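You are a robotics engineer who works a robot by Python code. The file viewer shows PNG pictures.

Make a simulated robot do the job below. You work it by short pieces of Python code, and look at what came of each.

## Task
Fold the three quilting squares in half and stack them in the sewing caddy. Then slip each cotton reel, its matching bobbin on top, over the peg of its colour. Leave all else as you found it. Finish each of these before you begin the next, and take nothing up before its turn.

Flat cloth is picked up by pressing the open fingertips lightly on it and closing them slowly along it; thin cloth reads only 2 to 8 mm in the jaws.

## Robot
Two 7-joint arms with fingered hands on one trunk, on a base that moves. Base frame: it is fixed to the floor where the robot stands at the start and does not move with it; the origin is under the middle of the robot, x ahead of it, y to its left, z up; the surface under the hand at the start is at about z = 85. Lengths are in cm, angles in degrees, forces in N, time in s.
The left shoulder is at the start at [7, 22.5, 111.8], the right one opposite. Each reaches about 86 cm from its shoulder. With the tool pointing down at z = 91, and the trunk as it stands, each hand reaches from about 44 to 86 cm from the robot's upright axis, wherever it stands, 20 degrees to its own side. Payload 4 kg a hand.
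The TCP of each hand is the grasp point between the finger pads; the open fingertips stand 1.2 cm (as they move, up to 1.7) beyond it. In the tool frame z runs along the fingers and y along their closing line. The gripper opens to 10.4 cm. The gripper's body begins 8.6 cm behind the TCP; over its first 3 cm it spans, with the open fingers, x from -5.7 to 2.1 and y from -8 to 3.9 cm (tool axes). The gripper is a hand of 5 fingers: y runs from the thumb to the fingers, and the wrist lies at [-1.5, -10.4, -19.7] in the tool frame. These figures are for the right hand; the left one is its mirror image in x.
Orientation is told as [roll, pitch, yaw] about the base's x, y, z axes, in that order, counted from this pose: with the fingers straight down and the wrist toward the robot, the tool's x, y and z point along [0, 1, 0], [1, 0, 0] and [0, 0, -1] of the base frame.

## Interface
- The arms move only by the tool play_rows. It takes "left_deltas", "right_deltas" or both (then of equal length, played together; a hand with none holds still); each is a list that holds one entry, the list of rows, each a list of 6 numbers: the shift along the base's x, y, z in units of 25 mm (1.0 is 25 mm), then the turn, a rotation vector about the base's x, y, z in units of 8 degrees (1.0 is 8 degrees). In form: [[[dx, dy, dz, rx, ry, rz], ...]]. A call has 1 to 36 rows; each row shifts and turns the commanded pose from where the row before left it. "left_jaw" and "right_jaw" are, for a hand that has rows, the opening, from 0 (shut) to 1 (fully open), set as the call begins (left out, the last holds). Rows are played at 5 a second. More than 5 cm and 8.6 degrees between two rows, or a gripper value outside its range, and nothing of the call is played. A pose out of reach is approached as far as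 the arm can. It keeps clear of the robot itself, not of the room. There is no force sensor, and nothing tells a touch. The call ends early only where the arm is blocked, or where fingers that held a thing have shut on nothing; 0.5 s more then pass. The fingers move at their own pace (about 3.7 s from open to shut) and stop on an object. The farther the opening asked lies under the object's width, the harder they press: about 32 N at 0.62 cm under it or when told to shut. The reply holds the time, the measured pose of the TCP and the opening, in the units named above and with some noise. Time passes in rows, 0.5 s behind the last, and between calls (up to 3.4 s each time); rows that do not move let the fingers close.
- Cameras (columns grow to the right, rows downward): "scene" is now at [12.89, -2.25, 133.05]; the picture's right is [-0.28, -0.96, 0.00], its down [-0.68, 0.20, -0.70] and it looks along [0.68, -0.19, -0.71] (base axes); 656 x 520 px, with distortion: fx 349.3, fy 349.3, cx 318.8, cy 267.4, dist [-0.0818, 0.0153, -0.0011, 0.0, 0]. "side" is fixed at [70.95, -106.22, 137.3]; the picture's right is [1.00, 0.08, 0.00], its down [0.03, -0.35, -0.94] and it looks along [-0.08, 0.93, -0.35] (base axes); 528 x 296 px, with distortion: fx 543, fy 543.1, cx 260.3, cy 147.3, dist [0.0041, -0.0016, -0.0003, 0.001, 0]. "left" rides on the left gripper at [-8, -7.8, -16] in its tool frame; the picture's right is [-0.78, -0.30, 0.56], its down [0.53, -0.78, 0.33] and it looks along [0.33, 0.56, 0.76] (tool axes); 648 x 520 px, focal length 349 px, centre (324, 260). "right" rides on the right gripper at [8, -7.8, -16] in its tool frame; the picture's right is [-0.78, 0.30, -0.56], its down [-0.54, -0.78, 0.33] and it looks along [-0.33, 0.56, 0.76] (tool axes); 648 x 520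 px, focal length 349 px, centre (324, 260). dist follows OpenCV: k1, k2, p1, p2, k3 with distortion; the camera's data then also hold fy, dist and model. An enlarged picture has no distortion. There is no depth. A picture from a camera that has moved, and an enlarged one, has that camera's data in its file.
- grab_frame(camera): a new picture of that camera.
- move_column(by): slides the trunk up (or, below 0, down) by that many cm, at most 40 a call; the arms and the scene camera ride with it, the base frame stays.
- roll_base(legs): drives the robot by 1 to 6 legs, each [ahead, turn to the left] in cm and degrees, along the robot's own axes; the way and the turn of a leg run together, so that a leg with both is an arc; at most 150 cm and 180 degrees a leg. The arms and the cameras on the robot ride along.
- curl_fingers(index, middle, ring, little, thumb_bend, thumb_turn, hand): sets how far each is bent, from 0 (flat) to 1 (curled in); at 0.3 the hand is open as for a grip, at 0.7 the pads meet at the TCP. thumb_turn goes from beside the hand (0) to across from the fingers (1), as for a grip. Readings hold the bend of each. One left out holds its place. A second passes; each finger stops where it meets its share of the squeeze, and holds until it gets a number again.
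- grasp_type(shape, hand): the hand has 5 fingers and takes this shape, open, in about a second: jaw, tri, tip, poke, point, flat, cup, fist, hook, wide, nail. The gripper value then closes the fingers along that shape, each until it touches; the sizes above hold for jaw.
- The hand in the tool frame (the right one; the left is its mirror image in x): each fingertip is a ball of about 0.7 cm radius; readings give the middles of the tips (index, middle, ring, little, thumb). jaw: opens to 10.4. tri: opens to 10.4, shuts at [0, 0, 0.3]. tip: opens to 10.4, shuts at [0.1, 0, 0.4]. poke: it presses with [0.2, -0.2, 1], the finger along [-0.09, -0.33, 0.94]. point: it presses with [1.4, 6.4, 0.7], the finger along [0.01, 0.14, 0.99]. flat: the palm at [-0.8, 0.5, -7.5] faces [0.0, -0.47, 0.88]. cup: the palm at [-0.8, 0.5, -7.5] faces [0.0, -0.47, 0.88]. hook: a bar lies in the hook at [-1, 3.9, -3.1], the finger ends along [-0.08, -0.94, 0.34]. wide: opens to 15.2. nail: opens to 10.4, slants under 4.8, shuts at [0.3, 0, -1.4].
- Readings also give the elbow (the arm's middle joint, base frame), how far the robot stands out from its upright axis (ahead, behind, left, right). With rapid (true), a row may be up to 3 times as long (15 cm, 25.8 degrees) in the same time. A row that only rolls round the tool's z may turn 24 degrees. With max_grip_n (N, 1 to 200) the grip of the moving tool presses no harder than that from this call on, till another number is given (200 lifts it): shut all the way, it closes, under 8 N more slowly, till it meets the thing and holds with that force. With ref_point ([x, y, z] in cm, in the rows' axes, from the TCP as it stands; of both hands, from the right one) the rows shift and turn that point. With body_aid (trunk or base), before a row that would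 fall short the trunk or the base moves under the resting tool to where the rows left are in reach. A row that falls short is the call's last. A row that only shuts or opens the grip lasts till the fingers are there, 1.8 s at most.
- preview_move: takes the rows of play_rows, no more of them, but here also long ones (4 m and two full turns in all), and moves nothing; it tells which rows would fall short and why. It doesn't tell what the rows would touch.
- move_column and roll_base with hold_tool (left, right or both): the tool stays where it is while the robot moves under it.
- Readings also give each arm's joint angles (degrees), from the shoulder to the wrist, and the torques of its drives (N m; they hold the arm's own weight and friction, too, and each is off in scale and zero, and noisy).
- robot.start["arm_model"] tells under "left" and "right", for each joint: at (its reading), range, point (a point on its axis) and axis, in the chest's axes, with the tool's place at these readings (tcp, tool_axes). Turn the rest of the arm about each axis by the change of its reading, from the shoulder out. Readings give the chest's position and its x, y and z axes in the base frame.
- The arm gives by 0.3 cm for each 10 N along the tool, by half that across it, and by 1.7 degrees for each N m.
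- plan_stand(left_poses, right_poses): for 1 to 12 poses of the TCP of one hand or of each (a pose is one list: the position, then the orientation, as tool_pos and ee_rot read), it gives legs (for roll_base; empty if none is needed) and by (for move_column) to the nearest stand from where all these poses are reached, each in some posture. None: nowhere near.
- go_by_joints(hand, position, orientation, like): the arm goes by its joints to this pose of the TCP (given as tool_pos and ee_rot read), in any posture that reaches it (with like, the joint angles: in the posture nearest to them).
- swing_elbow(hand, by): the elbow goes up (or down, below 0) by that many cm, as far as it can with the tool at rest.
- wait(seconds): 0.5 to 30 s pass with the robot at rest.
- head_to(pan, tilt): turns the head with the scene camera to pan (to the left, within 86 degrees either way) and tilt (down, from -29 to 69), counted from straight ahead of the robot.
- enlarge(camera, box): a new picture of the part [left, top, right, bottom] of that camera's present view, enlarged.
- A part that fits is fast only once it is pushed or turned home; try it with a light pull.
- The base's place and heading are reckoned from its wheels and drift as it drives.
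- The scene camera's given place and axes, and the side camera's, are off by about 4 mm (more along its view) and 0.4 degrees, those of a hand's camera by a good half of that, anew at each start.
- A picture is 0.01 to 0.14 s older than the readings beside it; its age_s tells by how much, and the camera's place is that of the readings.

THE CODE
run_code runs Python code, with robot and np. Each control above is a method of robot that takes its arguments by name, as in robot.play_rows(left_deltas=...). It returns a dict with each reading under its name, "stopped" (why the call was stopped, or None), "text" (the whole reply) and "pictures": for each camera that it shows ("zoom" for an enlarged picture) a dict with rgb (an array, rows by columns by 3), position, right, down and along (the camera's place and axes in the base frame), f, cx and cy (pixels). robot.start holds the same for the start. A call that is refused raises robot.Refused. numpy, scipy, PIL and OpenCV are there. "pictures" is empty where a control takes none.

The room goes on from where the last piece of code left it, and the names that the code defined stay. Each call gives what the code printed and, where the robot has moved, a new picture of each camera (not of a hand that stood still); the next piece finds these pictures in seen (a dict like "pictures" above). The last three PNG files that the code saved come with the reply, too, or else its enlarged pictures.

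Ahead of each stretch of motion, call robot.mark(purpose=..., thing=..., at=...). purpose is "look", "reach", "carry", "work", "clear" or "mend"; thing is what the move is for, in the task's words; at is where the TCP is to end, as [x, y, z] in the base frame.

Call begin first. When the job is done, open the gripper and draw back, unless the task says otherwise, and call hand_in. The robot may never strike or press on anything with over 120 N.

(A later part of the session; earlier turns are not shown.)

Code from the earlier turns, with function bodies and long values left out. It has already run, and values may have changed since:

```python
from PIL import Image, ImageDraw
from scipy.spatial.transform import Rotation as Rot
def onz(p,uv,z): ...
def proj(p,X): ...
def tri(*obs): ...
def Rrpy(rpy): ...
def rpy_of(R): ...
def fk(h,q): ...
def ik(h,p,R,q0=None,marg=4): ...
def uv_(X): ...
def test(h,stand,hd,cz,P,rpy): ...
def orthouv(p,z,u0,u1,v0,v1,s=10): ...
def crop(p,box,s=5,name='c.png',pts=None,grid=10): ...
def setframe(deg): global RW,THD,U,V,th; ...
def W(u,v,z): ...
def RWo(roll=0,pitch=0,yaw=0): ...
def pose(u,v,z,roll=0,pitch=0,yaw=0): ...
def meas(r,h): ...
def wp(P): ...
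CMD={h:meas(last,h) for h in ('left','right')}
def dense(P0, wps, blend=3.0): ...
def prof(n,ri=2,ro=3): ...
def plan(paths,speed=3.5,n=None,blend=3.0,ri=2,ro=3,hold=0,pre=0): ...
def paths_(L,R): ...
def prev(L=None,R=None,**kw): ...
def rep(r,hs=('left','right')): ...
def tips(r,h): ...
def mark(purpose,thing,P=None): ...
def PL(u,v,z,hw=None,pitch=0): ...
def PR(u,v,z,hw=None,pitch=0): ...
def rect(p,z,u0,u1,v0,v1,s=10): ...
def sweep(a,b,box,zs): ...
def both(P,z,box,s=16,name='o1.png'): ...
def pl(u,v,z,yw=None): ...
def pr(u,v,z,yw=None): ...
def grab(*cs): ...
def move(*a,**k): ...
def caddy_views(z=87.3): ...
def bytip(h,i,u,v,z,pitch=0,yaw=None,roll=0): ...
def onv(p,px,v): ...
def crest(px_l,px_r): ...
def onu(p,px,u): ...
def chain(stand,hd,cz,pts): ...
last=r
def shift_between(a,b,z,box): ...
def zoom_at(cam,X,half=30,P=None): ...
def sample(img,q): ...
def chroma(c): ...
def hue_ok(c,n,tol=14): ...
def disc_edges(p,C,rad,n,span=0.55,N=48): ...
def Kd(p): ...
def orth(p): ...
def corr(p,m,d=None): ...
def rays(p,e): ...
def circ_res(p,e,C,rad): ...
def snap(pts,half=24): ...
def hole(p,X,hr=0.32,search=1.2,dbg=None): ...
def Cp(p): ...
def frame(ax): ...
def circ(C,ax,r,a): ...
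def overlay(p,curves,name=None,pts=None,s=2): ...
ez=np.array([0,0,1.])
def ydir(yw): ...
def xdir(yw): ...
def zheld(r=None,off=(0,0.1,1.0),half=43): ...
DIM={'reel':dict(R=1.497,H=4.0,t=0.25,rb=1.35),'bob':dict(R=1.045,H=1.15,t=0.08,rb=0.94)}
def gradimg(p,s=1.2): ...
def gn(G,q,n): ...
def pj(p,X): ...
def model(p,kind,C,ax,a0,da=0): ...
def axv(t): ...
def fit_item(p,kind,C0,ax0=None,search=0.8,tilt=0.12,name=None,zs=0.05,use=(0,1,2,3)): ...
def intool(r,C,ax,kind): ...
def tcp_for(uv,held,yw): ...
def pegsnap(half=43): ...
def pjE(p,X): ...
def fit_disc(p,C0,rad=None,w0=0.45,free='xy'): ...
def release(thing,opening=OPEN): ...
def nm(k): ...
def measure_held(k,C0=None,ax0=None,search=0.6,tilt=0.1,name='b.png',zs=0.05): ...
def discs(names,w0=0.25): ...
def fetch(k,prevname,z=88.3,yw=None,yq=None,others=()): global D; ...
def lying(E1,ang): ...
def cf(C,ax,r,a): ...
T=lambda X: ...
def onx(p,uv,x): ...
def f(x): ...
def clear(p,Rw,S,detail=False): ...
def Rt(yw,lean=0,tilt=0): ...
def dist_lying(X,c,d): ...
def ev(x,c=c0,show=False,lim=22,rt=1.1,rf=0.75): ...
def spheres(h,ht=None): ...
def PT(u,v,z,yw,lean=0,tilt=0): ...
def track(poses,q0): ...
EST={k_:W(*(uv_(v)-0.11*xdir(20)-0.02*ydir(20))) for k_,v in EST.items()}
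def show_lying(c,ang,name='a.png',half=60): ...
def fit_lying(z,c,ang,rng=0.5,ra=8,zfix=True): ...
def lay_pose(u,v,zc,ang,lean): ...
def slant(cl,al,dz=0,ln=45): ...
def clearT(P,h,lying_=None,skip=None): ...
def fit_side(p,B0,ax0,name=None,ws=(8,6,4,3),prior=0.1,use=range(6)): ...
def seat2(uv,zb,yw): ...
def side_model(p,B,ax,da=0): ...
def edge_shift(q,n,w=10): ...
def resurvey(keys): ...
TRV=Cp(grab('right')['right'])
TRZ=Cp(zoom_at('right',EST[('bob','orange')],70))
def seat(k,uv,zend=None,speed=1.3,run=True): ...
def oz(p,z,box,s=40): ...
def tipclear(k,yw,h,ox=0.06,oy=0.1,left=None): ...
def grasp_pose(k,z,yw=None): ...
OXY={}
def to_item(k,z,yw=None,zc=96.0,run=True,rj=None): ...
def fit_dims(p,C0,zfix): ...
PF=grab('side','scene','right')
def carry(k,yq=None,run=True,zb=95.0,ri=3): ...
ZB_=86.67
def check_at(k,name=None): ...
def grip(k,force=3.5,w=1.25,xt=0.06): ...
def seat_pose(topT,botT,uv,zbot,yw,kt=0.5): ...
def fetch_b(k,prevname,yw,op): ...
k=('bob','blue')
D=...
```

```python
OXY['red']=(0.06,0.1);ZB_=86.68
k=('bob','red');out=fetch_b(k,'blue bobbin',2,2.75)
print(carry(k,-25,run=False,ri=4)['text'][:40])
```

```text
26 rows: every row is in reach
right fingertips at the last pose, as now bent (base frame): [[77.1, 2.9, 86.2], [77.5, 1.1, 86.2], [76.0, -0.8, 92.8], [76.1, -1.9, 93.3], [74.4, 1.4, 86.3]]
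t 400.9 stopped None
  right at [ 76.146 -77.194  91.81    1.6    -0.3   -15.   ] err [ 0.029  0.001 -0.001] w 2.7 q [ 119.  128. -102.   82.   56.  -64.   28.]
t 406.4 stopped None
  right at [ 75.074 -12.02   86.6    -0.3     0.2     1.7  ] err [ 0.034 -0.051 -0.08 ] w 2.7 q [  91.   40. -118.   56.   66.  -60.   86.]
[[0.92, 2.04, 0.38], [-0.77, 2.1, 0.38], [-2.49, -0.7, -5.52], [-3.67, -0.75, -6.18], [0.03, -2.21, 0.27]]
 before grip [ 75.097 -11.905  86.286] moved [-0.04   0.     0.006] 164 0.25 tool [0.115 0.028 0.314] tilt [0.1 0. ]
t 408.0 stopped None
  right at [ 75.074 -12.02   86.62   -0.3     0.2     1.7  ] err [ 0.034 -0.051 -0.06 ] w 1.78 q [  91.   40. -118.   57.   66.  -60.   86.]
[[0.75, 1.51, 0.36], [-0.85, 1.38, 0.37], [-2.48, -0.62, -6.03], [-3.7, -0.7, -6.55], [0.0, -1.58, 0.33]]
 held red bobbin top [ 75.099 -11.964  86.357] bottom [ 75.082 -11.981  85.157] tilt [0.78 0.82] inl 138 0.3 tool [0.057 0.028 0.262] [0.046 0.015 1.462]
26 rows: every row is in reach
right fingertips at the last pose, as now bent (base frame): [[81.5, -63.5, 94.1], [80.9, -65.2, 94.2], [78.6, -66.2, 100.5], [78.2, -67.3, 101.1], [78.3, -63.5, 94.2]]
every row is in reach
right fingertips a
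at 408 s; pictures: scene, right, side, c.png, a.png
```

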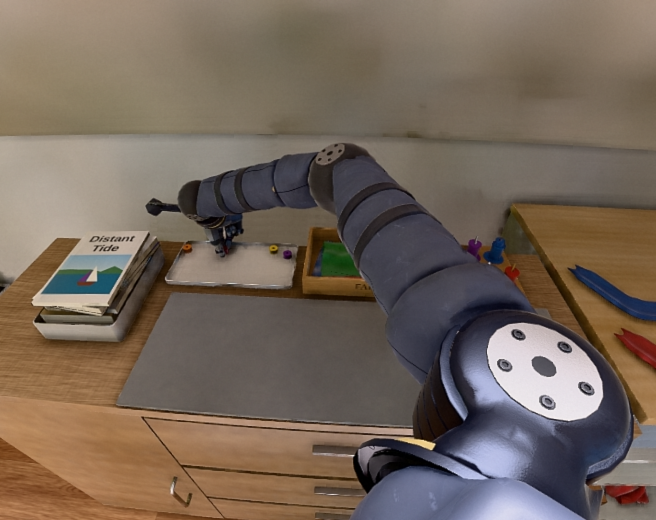

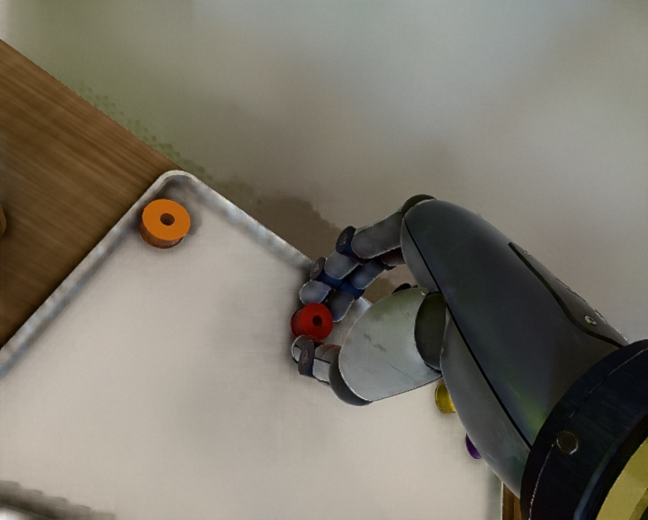

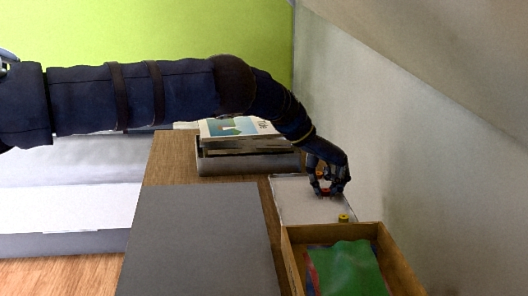

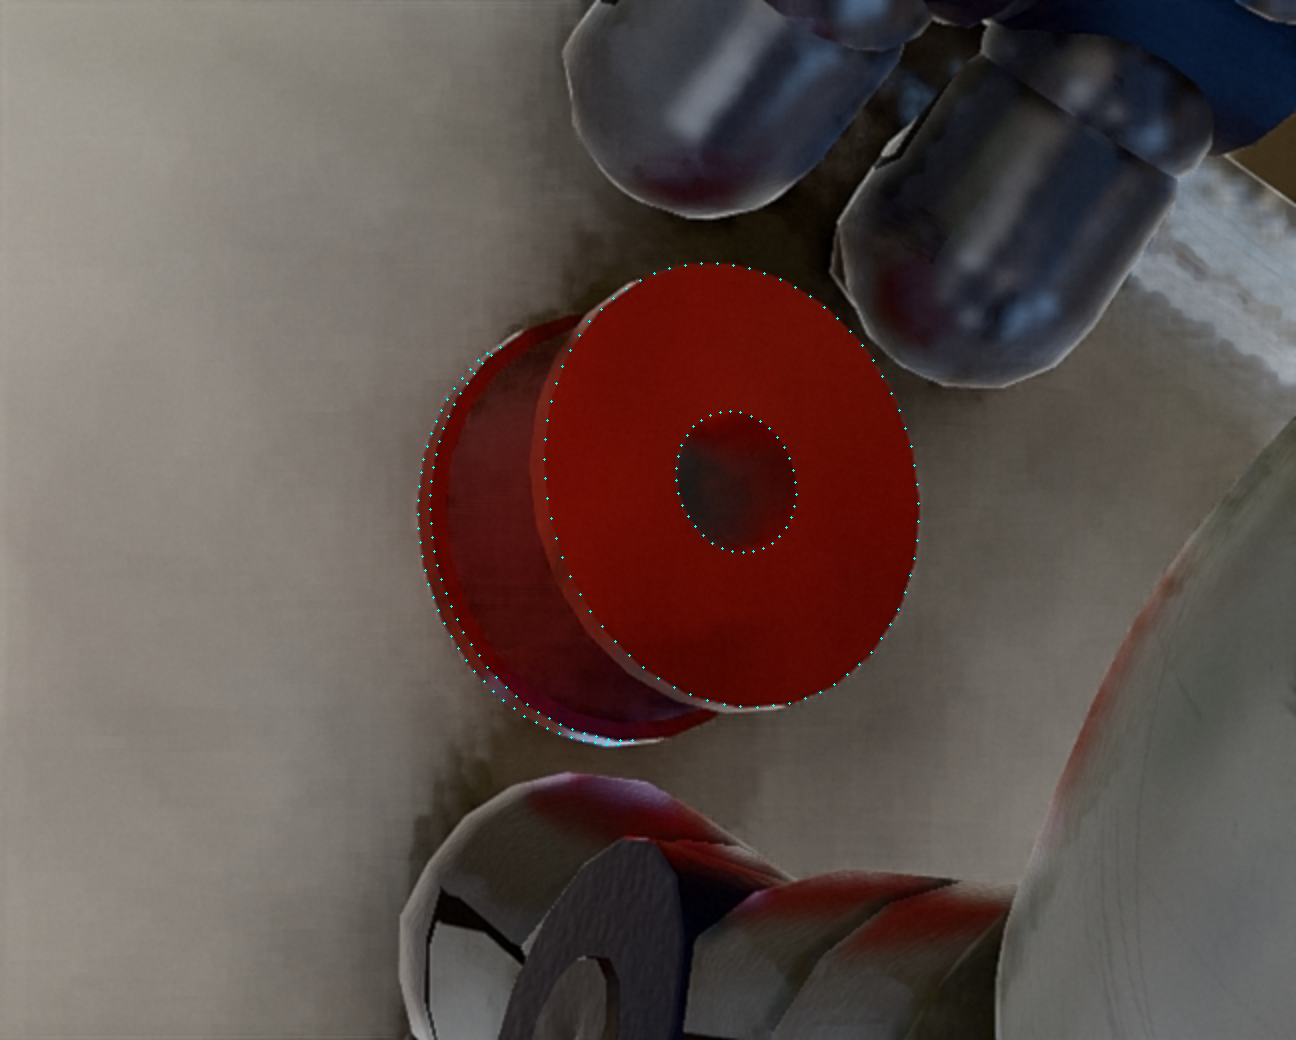

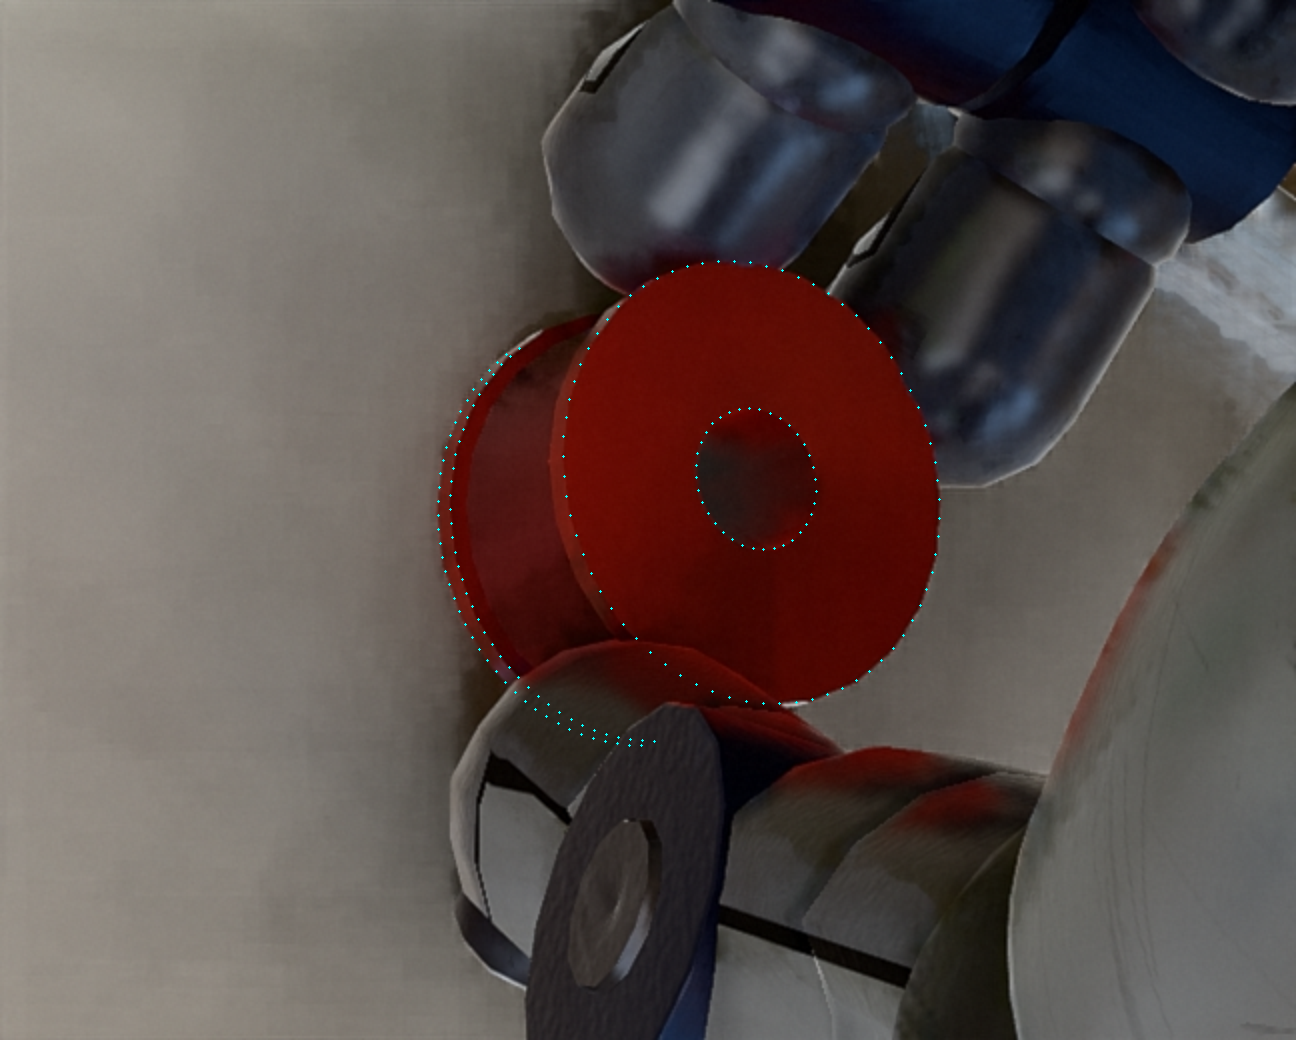

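```python
TRZ2=Cp(zoom_at('right',EST[('bob','orange')],60))
carry(k,-25,ri=4);measure_held(k,zs=0.1);D=discs(['red','yellow']);seat(k,D['red'],zend=90.22,speed=0.8,run=False);None
```

```text
t 413.6 stopped None
  right at [ 66.953 -77.316  94.43   -0.2    -0.3   -25.1  ] err [ 0.065 -0.046 -0.182] w 1.51 q [116. 141. -96. 105.  48. -77.  43.]
[[0.91, 1.5, 0.38], [-0.83, 1.43, 0.43], [-2.42, -0.67, -6.1], [-3.61, -0.7, -6.65], [0.03, -1.54, 0.29]]
 held red bobbin top [ 67.027 -77.326  94.123] bottom [ 66.995 -77.328  92.924] tilt [1.53 0.13] inl 137 0.28 tool [0.024 0.069 0.307] [0.012 0.035 1.506]
 disc red 108 [ 66.908 -77.25 ] [-0.025 -0.018]
 disc yellow 107 [ 66.922 -71.644] [-0.038 -0.017]
[[ 66.94 -77.27  93.11   1.34  -0.28]
 [ 66.9  -77.25  92.92   1.09  -0.18]
 [ 66.87 -77.23  92.54   0.86  -0.09]
 [ 66.87 -77.23  91.96   0.86  -0.09]
 [ 66.87 -77.23  91.19   0.86  -0.09]
 [ 66.87 -77.23  90.54   0.86  -0.09]
 [ 66.87 -77.23  90.22   0.86  -0.09]]
6 rows: every row is in reach
right fingertips at the last pose, as now bent (base frame): [[81.4, -63.4, 91.2], [80.9, -65.0, 91.2], [78.4, -66.2, 97.7], [78.1, -67.2, 98.2], [78.3, -63.5, 91.3]]
at 414 s; pictures: scene, right, side, b.png
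```

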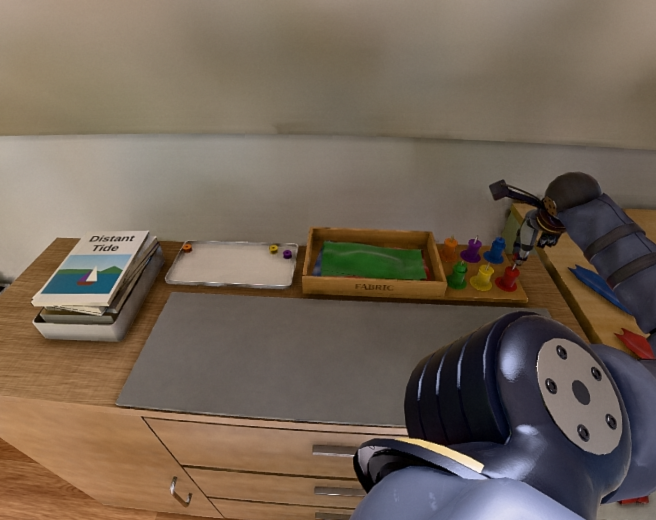

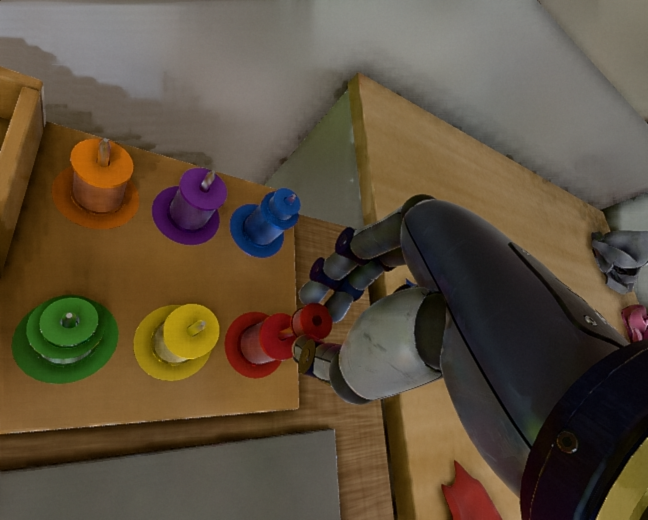

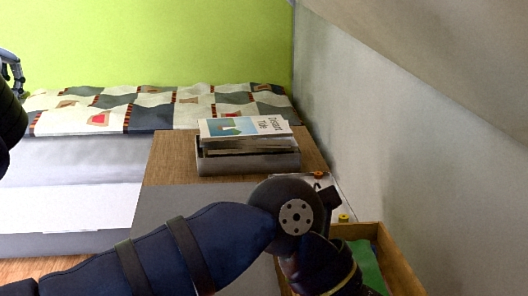

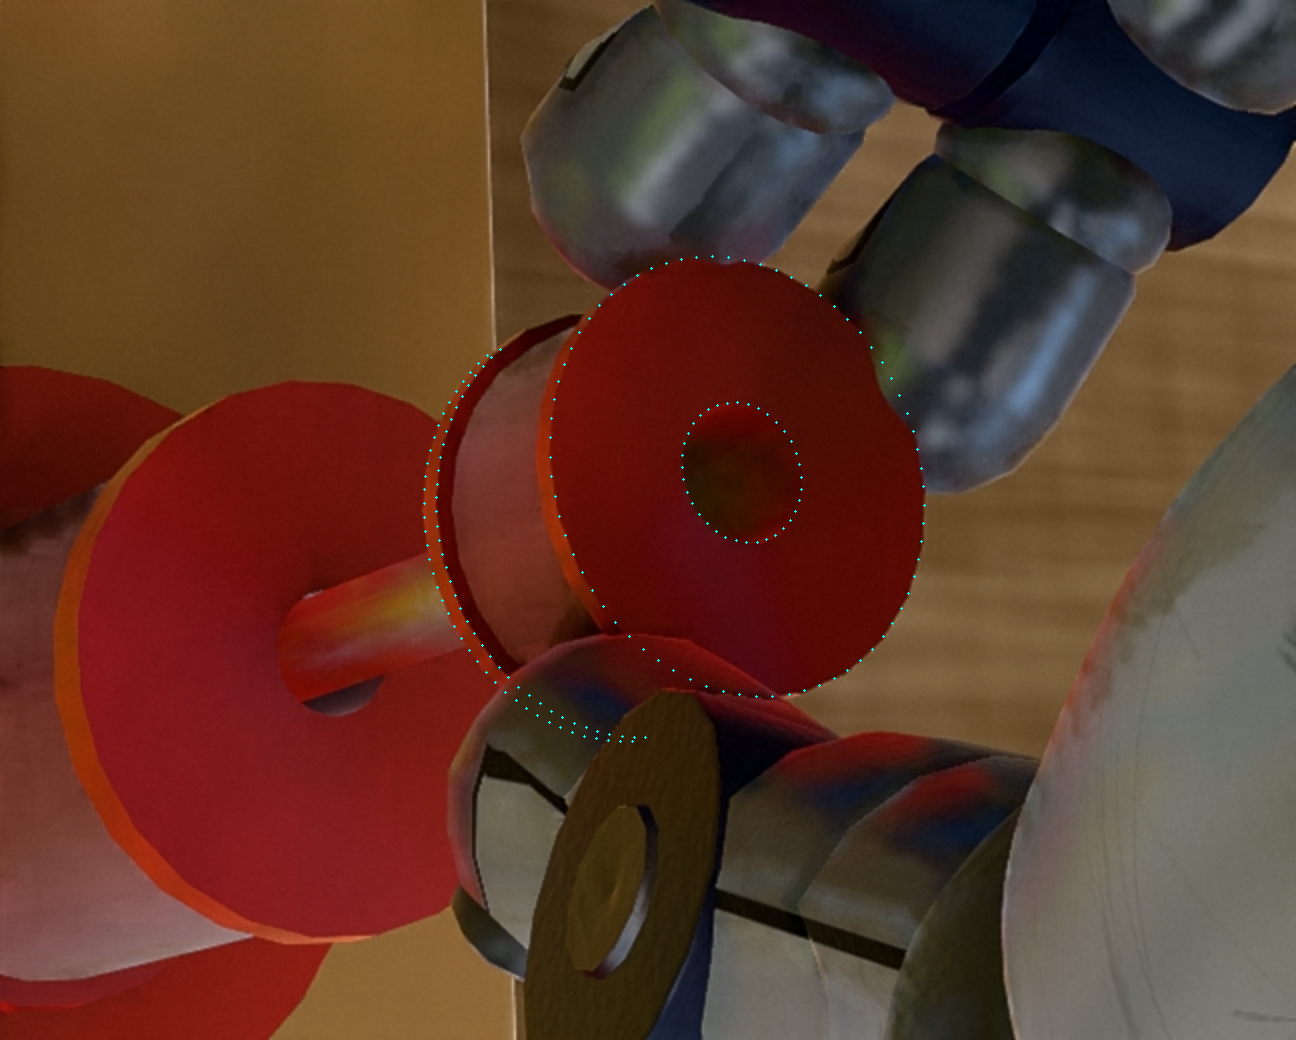

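```python
print(last['chest position']);seat(k,D['red'],zend=90.32,speed=0.8)
box=(72,80,-6,1)
ims=[oz(TRZ2,85.85,box,80),oz(TRZ,85.85,box,80)]
im=Image.new('RGB',(ims[0].width*2,ims[0].height));im.paste(ims[0],(0,0));im.paste(ims[1],(ims[0].width,0));im.save('c.png')
```

```text
[6.99, -43.66, 117.8]
t 415.1 stopped None
  right at [ 66.916 -77.239  91.66   -0.     -0.7   -25.1  ] err [ 0.105 -0.018 -0.166] w 1.51 q [ 118.  143. -101.  104.   45.  -73.   44.]
[[0.91, 1.5, 0.38], [-0.83, 1.43, 0.43], [-2.42, -0.67, -6.1], [-3.61, -0.7, -6.65], [0.03, -1.54, 0.29]]
 held red bobbin top [ 66.996 -77.254  91.343] bottom [ 66.989 -77.255  90.143] tilt [0.33 0.06] inl 132 0.26 tool [0.02  0.075 0.318] [0.016 0.054 1.517]
 slip in hand [-0.004  0.005  0.011]
at 415 s; pictures: scene, right, side, b.png, c.png
```

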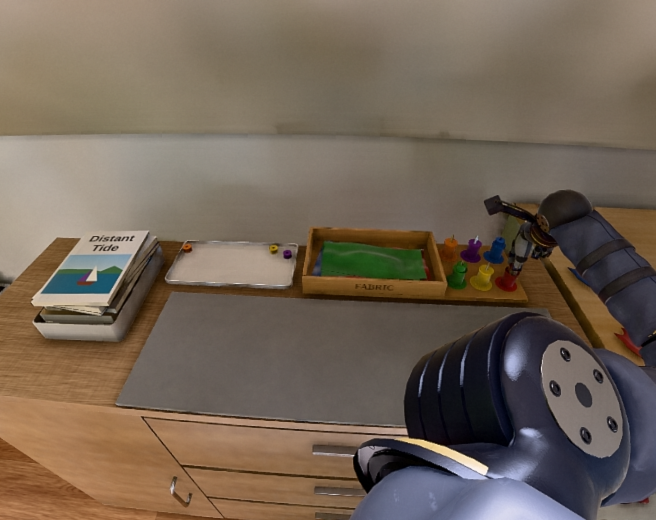

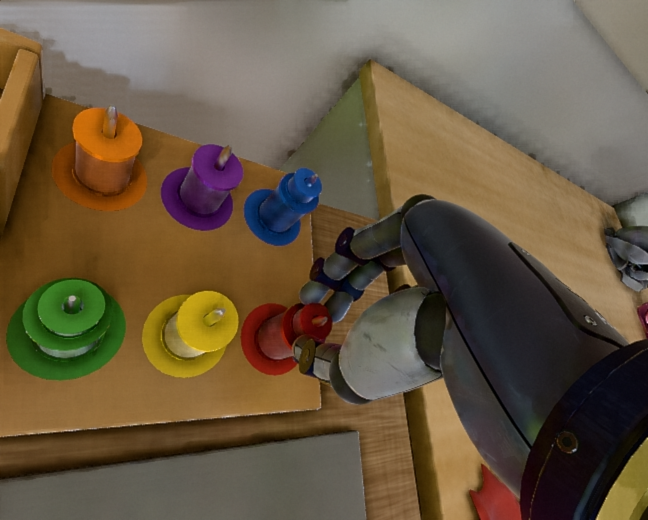

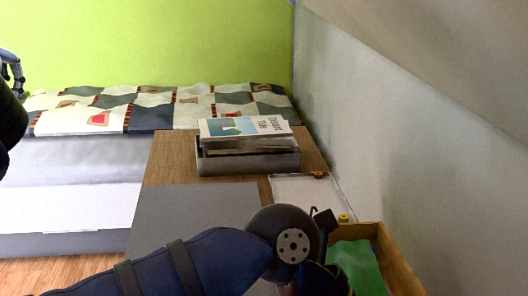

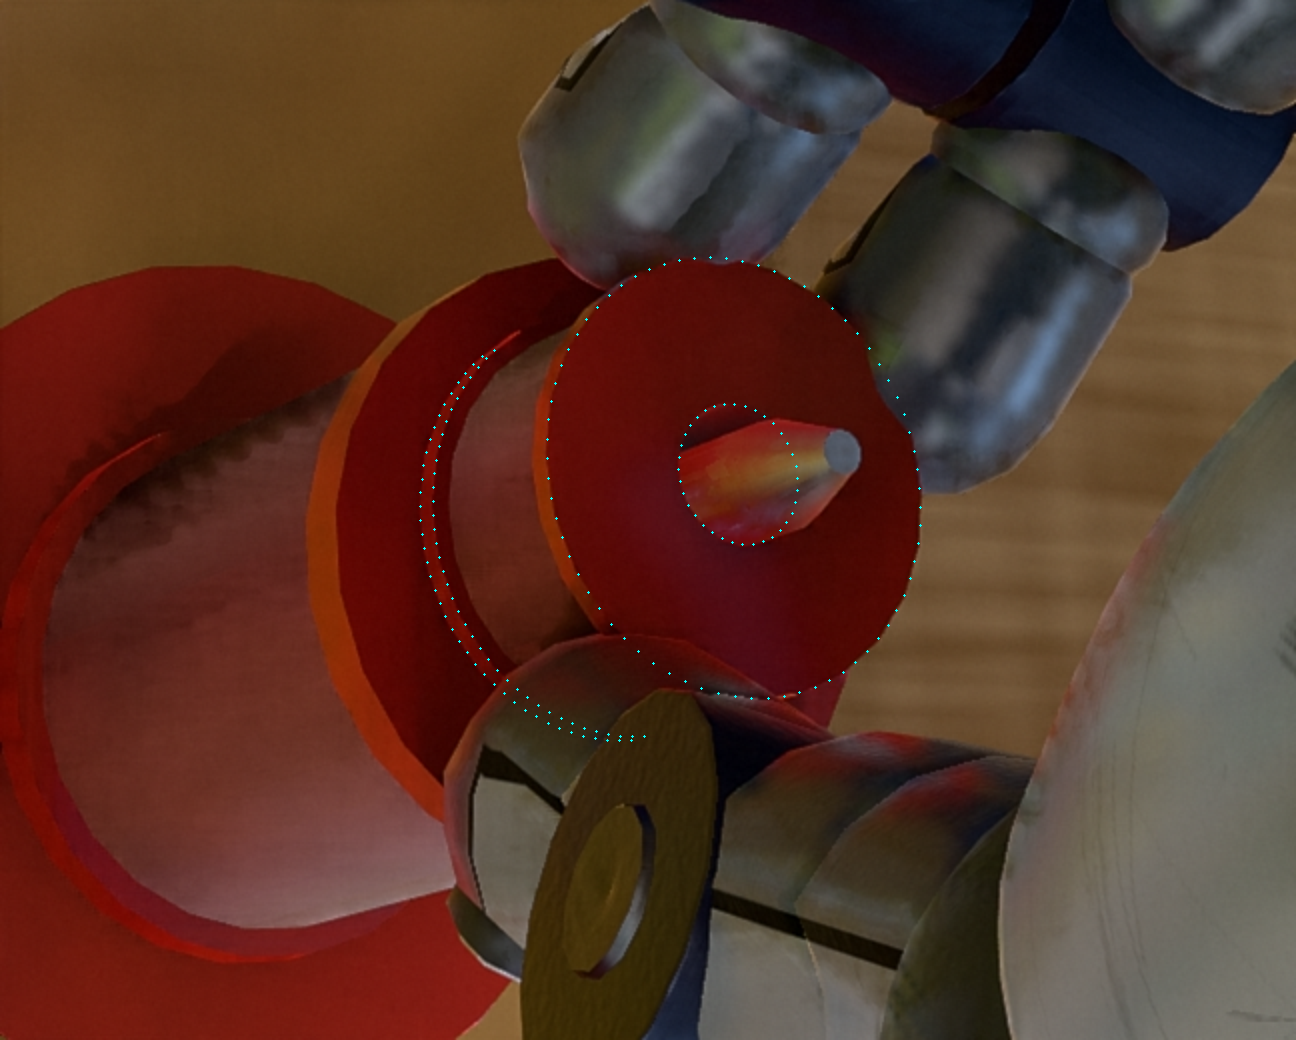

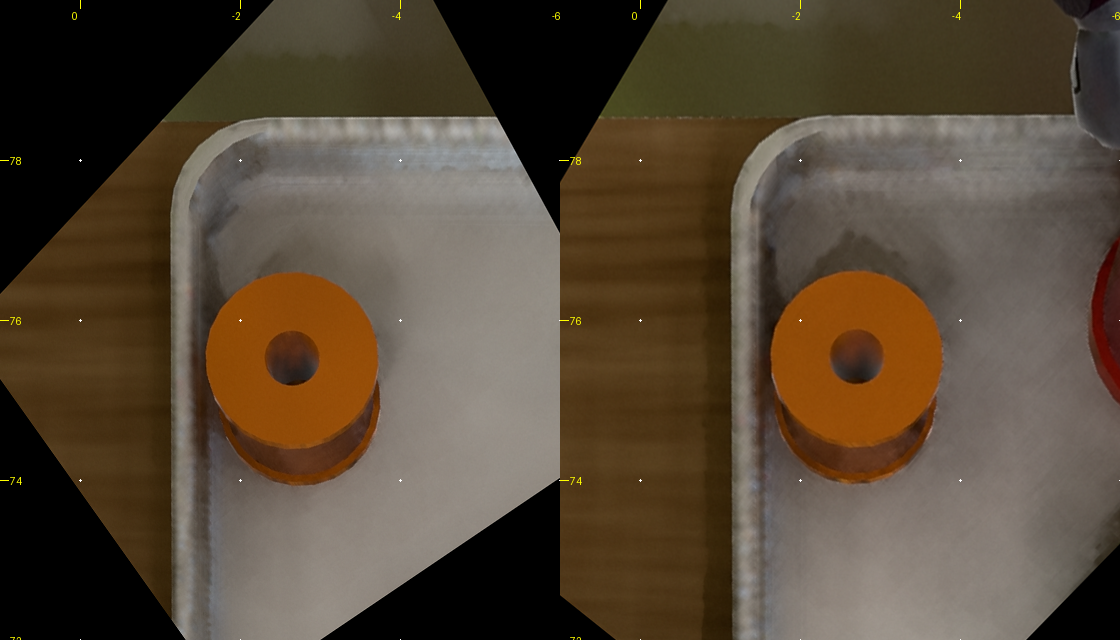

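```python
pA=Cp(PF['right']);pB=TRV
a=crop(pA,[0,0,280,400],3,None,grid=20);b=crop(pB,[0,0,200,400],3,None,grid=20)
im=Image.new('RGB',(1440,1200));im.paste(a,(0,0));im.paste(b,(840,0));im.save('a.png')
X,e=tri((pA,(218.5,126)),(pB,(97,176)));print(uv_(X),e)
X2,e=tri((pA,(239,202)),(pB,(117,254)));print(uv_(X2),e)
print('top book right edge',[uv_(onz(pA,px,X[2])) for px in [(218.5,126),(110,222),(0,318)]])
```

```text
[69.946  1.878 94.771] [0.01, 0.01]
[69.29   0.124 93.772] [0.02, 0.02]
top book right edge [array([69.953,  1.889, 94.771]), array([65.916,  1.494, 94.771]), array([63.453,  1.269, 94.771])]
at 415 s; pictures: a.png
```

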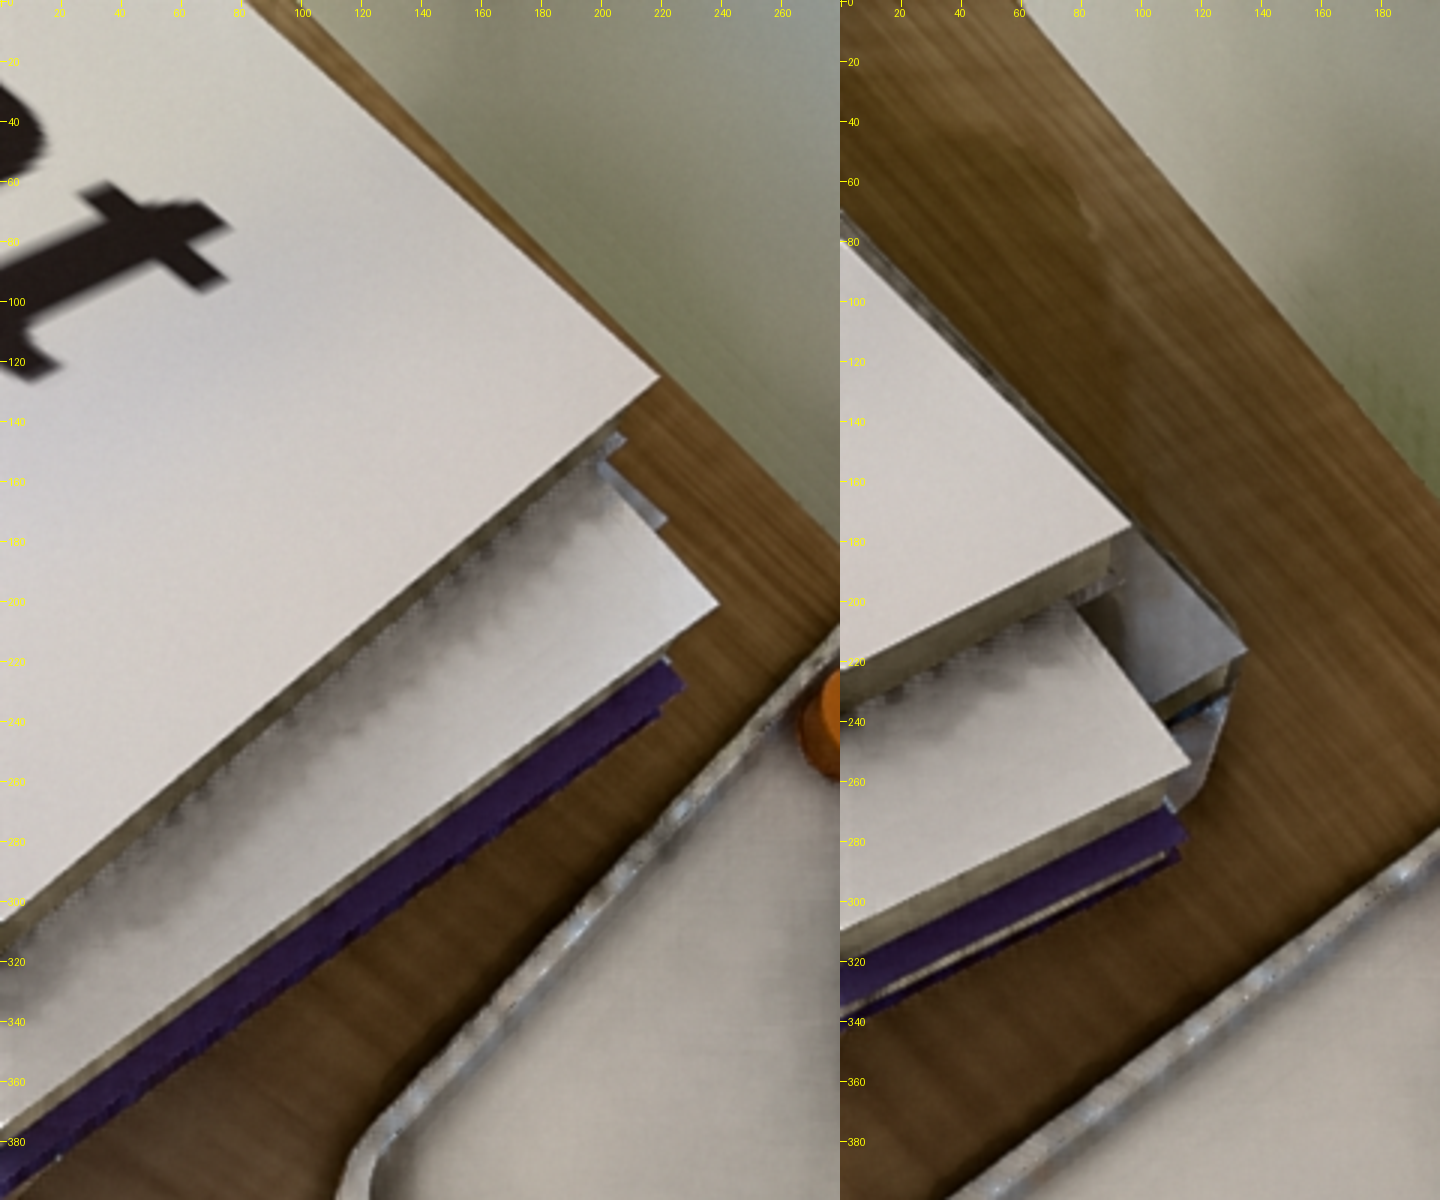

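```python
k=('bob','orange');EST[k]=W(75.33,-2.69,86.28);OXY['orange']=(0.15,0.08);YO=-12
if 'every row is in reach' in to_item(k,86.62,YO,run=False)['text']:
    release('red bobbin',2.5/10.4)
    c=wp(CMD['right']);G=grasp_pose(k,86.62,YO);g=wp(G);mark('reach',nm(k),G)
    r=move(R=[(W(c[0],c[1],97),RWo(0,0,c[5])),pr(g[0],g[1],95.5,YO),pr(g[0],g[1],88.3,YO)],blend=4.5,speed=3.8,ri=3,ro=7);print(r['right_fingertips'],r['chest position'])
    z=Cp(zoom_at('right',EST[k],50));C,ax,n,e=fit_item(z,'bob',EST[k],zs=0.01,name='a.png');print(uv_(C),n,e,intool(last,C,ax,'bob')[0])
```

```text
29 rows: right hand would fall short: row 24, 25, 28 (row 24: the arm is stretched; short by 2.4 cm and 0.0 degrees; no clear posture reaches the last pose from here; it does with the base 10.0 cm ahead and 0.0 to the left; it does with the tool turned by [30.0, -1.0, 0.0] degrees about the base axes; with body_aid the robot looks for a place from which the rows are in reach)
right fingertips at the last pose, as now bent (base frame): [[76.2, 11.6, 86.1], [76.0, 9.9, 86.1], [74.0, 8.3, 92.6], [73.8, 7.2, 93.1], [73.1, 10.8, 86.2]]
at 415 s; pictures: scene, side
```

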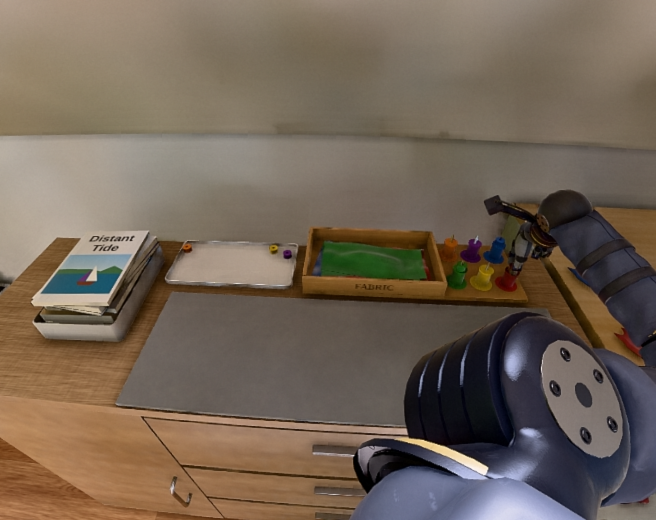

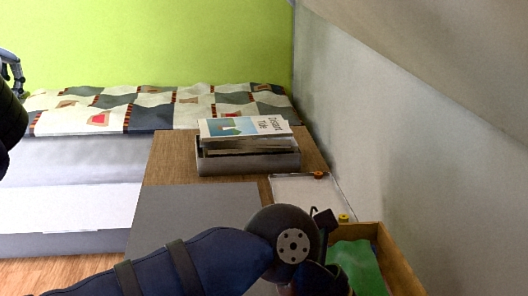

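```python
CH=np.array(last['chest axes']);CHp=np.array(last['chest position']);qs=[91,40,-118,56,66,-60,86]
def q_for(P,turn=0,q0=qs,dz=0):
    Rz=Rot.from_euler('z',turn,degrees=True).as_matrix();C_=CH@Rz.T;q,e=ik('right',C_@(P[0]-CHp-[0,0,dz]),C_@P[1],q0,marg=2);return np.r_[np.round(q),round(e,2)]
for ln,tl in ((0,0),(4,0),(0,4),(0,-4),(4,4),(8,0),(8,5)): print(ln,tl,q_for(PT(75.25,-2.8,86.62,-12,ln,tl)))
for t in (6,10,14):
    print('turn',t,q_for(PT(75.25,-2.8,86.62,-12),t),'orange peg',q_for(pr(76.2,-66,92,-10),t,[110,122,-100,90,55,-68,40]),'purple',q_for(pr(76.2,-71.6,92,-15),t,[110,122,-100,90,55,-68,40]))
for n,yw in (('purple',8),('yellow',92)): print(n,to_item(('bob',n),86.62,yw,run=False)['text'][:30])
print(robot.plan_stand(right_poses=[list(map(float,np.r_[P[0],rpy_of(P[1])])) for P in (PT(75.25,-2.8,86.62,-12),pr(76.2,-66,92,-10))])['text'])
```

```text
0 0 [  81.     11.   -107.      7.     70.    -62.     77.      1.57]
4 0 [  81.     11.   -108.      7.     73.    -60.     78.      0.76]
0 4 [  81.     12.   -104.      7.     72.    -63.     74.      1.96]
0 -4 [  80.     10.   -106.      7.     65.    -62.     80.      1.22]
4 4 [  81.     12.   -104.      7.     73.    -61.     75.      1.15]
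8 0 [  81.     14.   -110.     12.     74.    -59.     82.      0.01]
8 5 [  81.     13.   -105.      7.     77.    -59.     75.      0.44]
turn 6 [  81.     18.   -110.      9.     75.    -65.     76.      0.05] orange peg [ 111.  130. -103.   93.   54.  -64.   41.    0.] purple [ 110.  132. -101.   87.   55.  -63.   37.    0.]
turn 10 [  85.   32. -114.   30.   73.  -67.   87.    0.] orange peg [ 110.  135. -100.   92.   55.  -63.   37.    0.] purple [109. 137. -98.  86.  56. -62.  34.   0.]
turn 14 [  87.   41. -116.   40.   72.  -67.   92.    0.] orange peg [109. 140. -98.  90.  56. -63.  34.   0.] purple [108. 142. -96.  84.  57. -62.  31.   0.]
22 rows: every row is in reach
right fingertips at the last pose, as now bent (base frame): [[79.5, -12.7, 86.1], [80.0, -14.4, 86.1], [78.6, -16.6, 92.6], [78.8, -17.7, 93.1], [77.0, -14.5, 86.2]]
purple every row is in reach
right fi
25 rows: every row is in reach
right fingertips at the last pose, as now bent (base frame): [[78.2, -8.8, 86.1], [79.9, -8.6, 86.1], [82.0, -10.1, 92.6], [83.1, -10.0, 93.1], [79.7, -11.6, 86.2]]
yellow every row is in reach
right fi
legs: [[7.5, 0.0], [0.0, 30.0]]
by: 0.0
at 415 s; pictures: scene, side
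```

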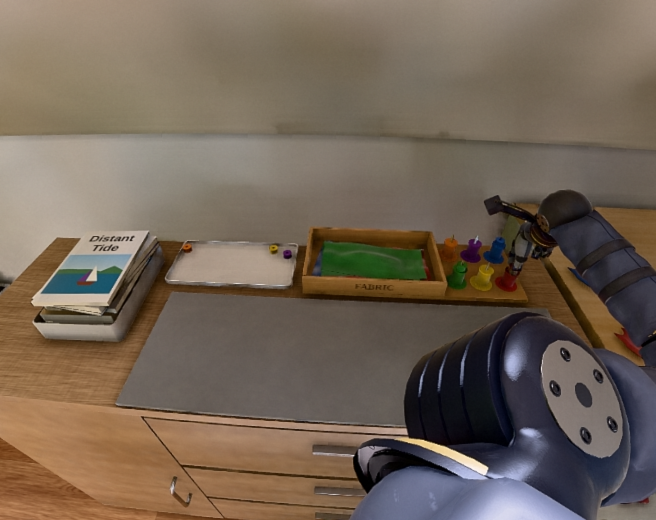

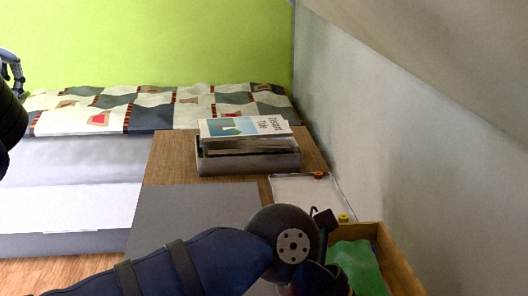

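```python
ZB_=86.64;k=('bob','purple');EST[k]=W(74.54,-27.81,86.28);OBT=[(76.17,-24.15,1.05,86.5)]
c=wp(CMD['right']);G=grasp_pose(k,ZB_,8);g=wp(G)
_,_,tj=plan({'right':[(W(c[0],c[1],97),RWo(0,0,c[5])),pr(g[0],g[1],95.5,8),G]},blend=4.5,speed=3.8,ri=3,ro=8)
cl_=np.array([clearT(P,2.25) for P in tj['right'][-8:]]);print(cl_.T)
if cl_[:,1].min()>0.5 and cl_[:,0].min()>0.3: out=fetch_b(k,'red bobbin',8,3.0)
```

```text
[[9.77 7.78 5.44 3.44 1.98 1.1  0.82 0.79]
 [4.63 4.61 4.12 3.67 3.09 1.99 1.23 0.87]
 [9.43 8.62 6.6  4.56 2.91 1.68 0.85 0.44]
 [9.   9.   9.   9.   9.   9.   9.   9.  ]]
22 rows: every row is in reach
right fingertips at the last pose, as now bent (base frame): [[79.5, -12.7, 86.1], [80.0, -14.3, 86.1], [78.6, -16.6, 92.6], [78.8, -17.6, 93.1], [77.0, -14.5, 86.2]]
t 416.7 stopped None
  right at [ 66.905 -77.247  91.66   -0.     -0.7   -25.1  ] err [ 0.094 -0.026 -0.166] w 2.94 q [ 118.  143. -101.  104.   45.  -73.   44.]
t 421.6 stopped None
  right at [ 74.565 -27.919  86.6    -0.2    -0.2     8.1  ] err [ 0.096 -0.039 -0.04 ] w 2.97 q [  98.   70. -122.   88.   53.  -56.   85.]
[[0.88, 2.21, 0.38], [-0.86, 2.19, 0.46], [-2.48, -0.74, -5.48], [-3.62, -0.82, -6.21], [-0.12, -2.29, 0.28]]
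 before grip [ 74.511 -27.812  86.285] moved [-0.029 -0.002  0.005] 170 0.28 tool [ 0.115 -0.039  0.314] tilt [ 0.  -0.1]
t 423.3 stopped None
  right at [ 74.572 -27.88   86.6    -0.2    -0.3     8.1  ] err [ 0.103  0.001 -0.04 ] w 1.54 q [  98.   70. -122.   88.   53.  -56.   85.]
[[0.84, 1.27, 0.42], [-0.88, 1.3, 0.22], [-2.47, -0.61, -6.12], [-3.64, -0.67, -6.68], [-0.01, -1.56, 0.26]]
 held purple bobbin top [ 74.495 -27.902  86.317] bottom [ 74.459 -27.943  85.118] tilt [1.72 1.96] inl 131 0.31 tool [-0.01  -0.081  0.283] [-0.042 -0.129  1.481]
at 423 s; pictures: scene, right, side, c.png, a.png
```

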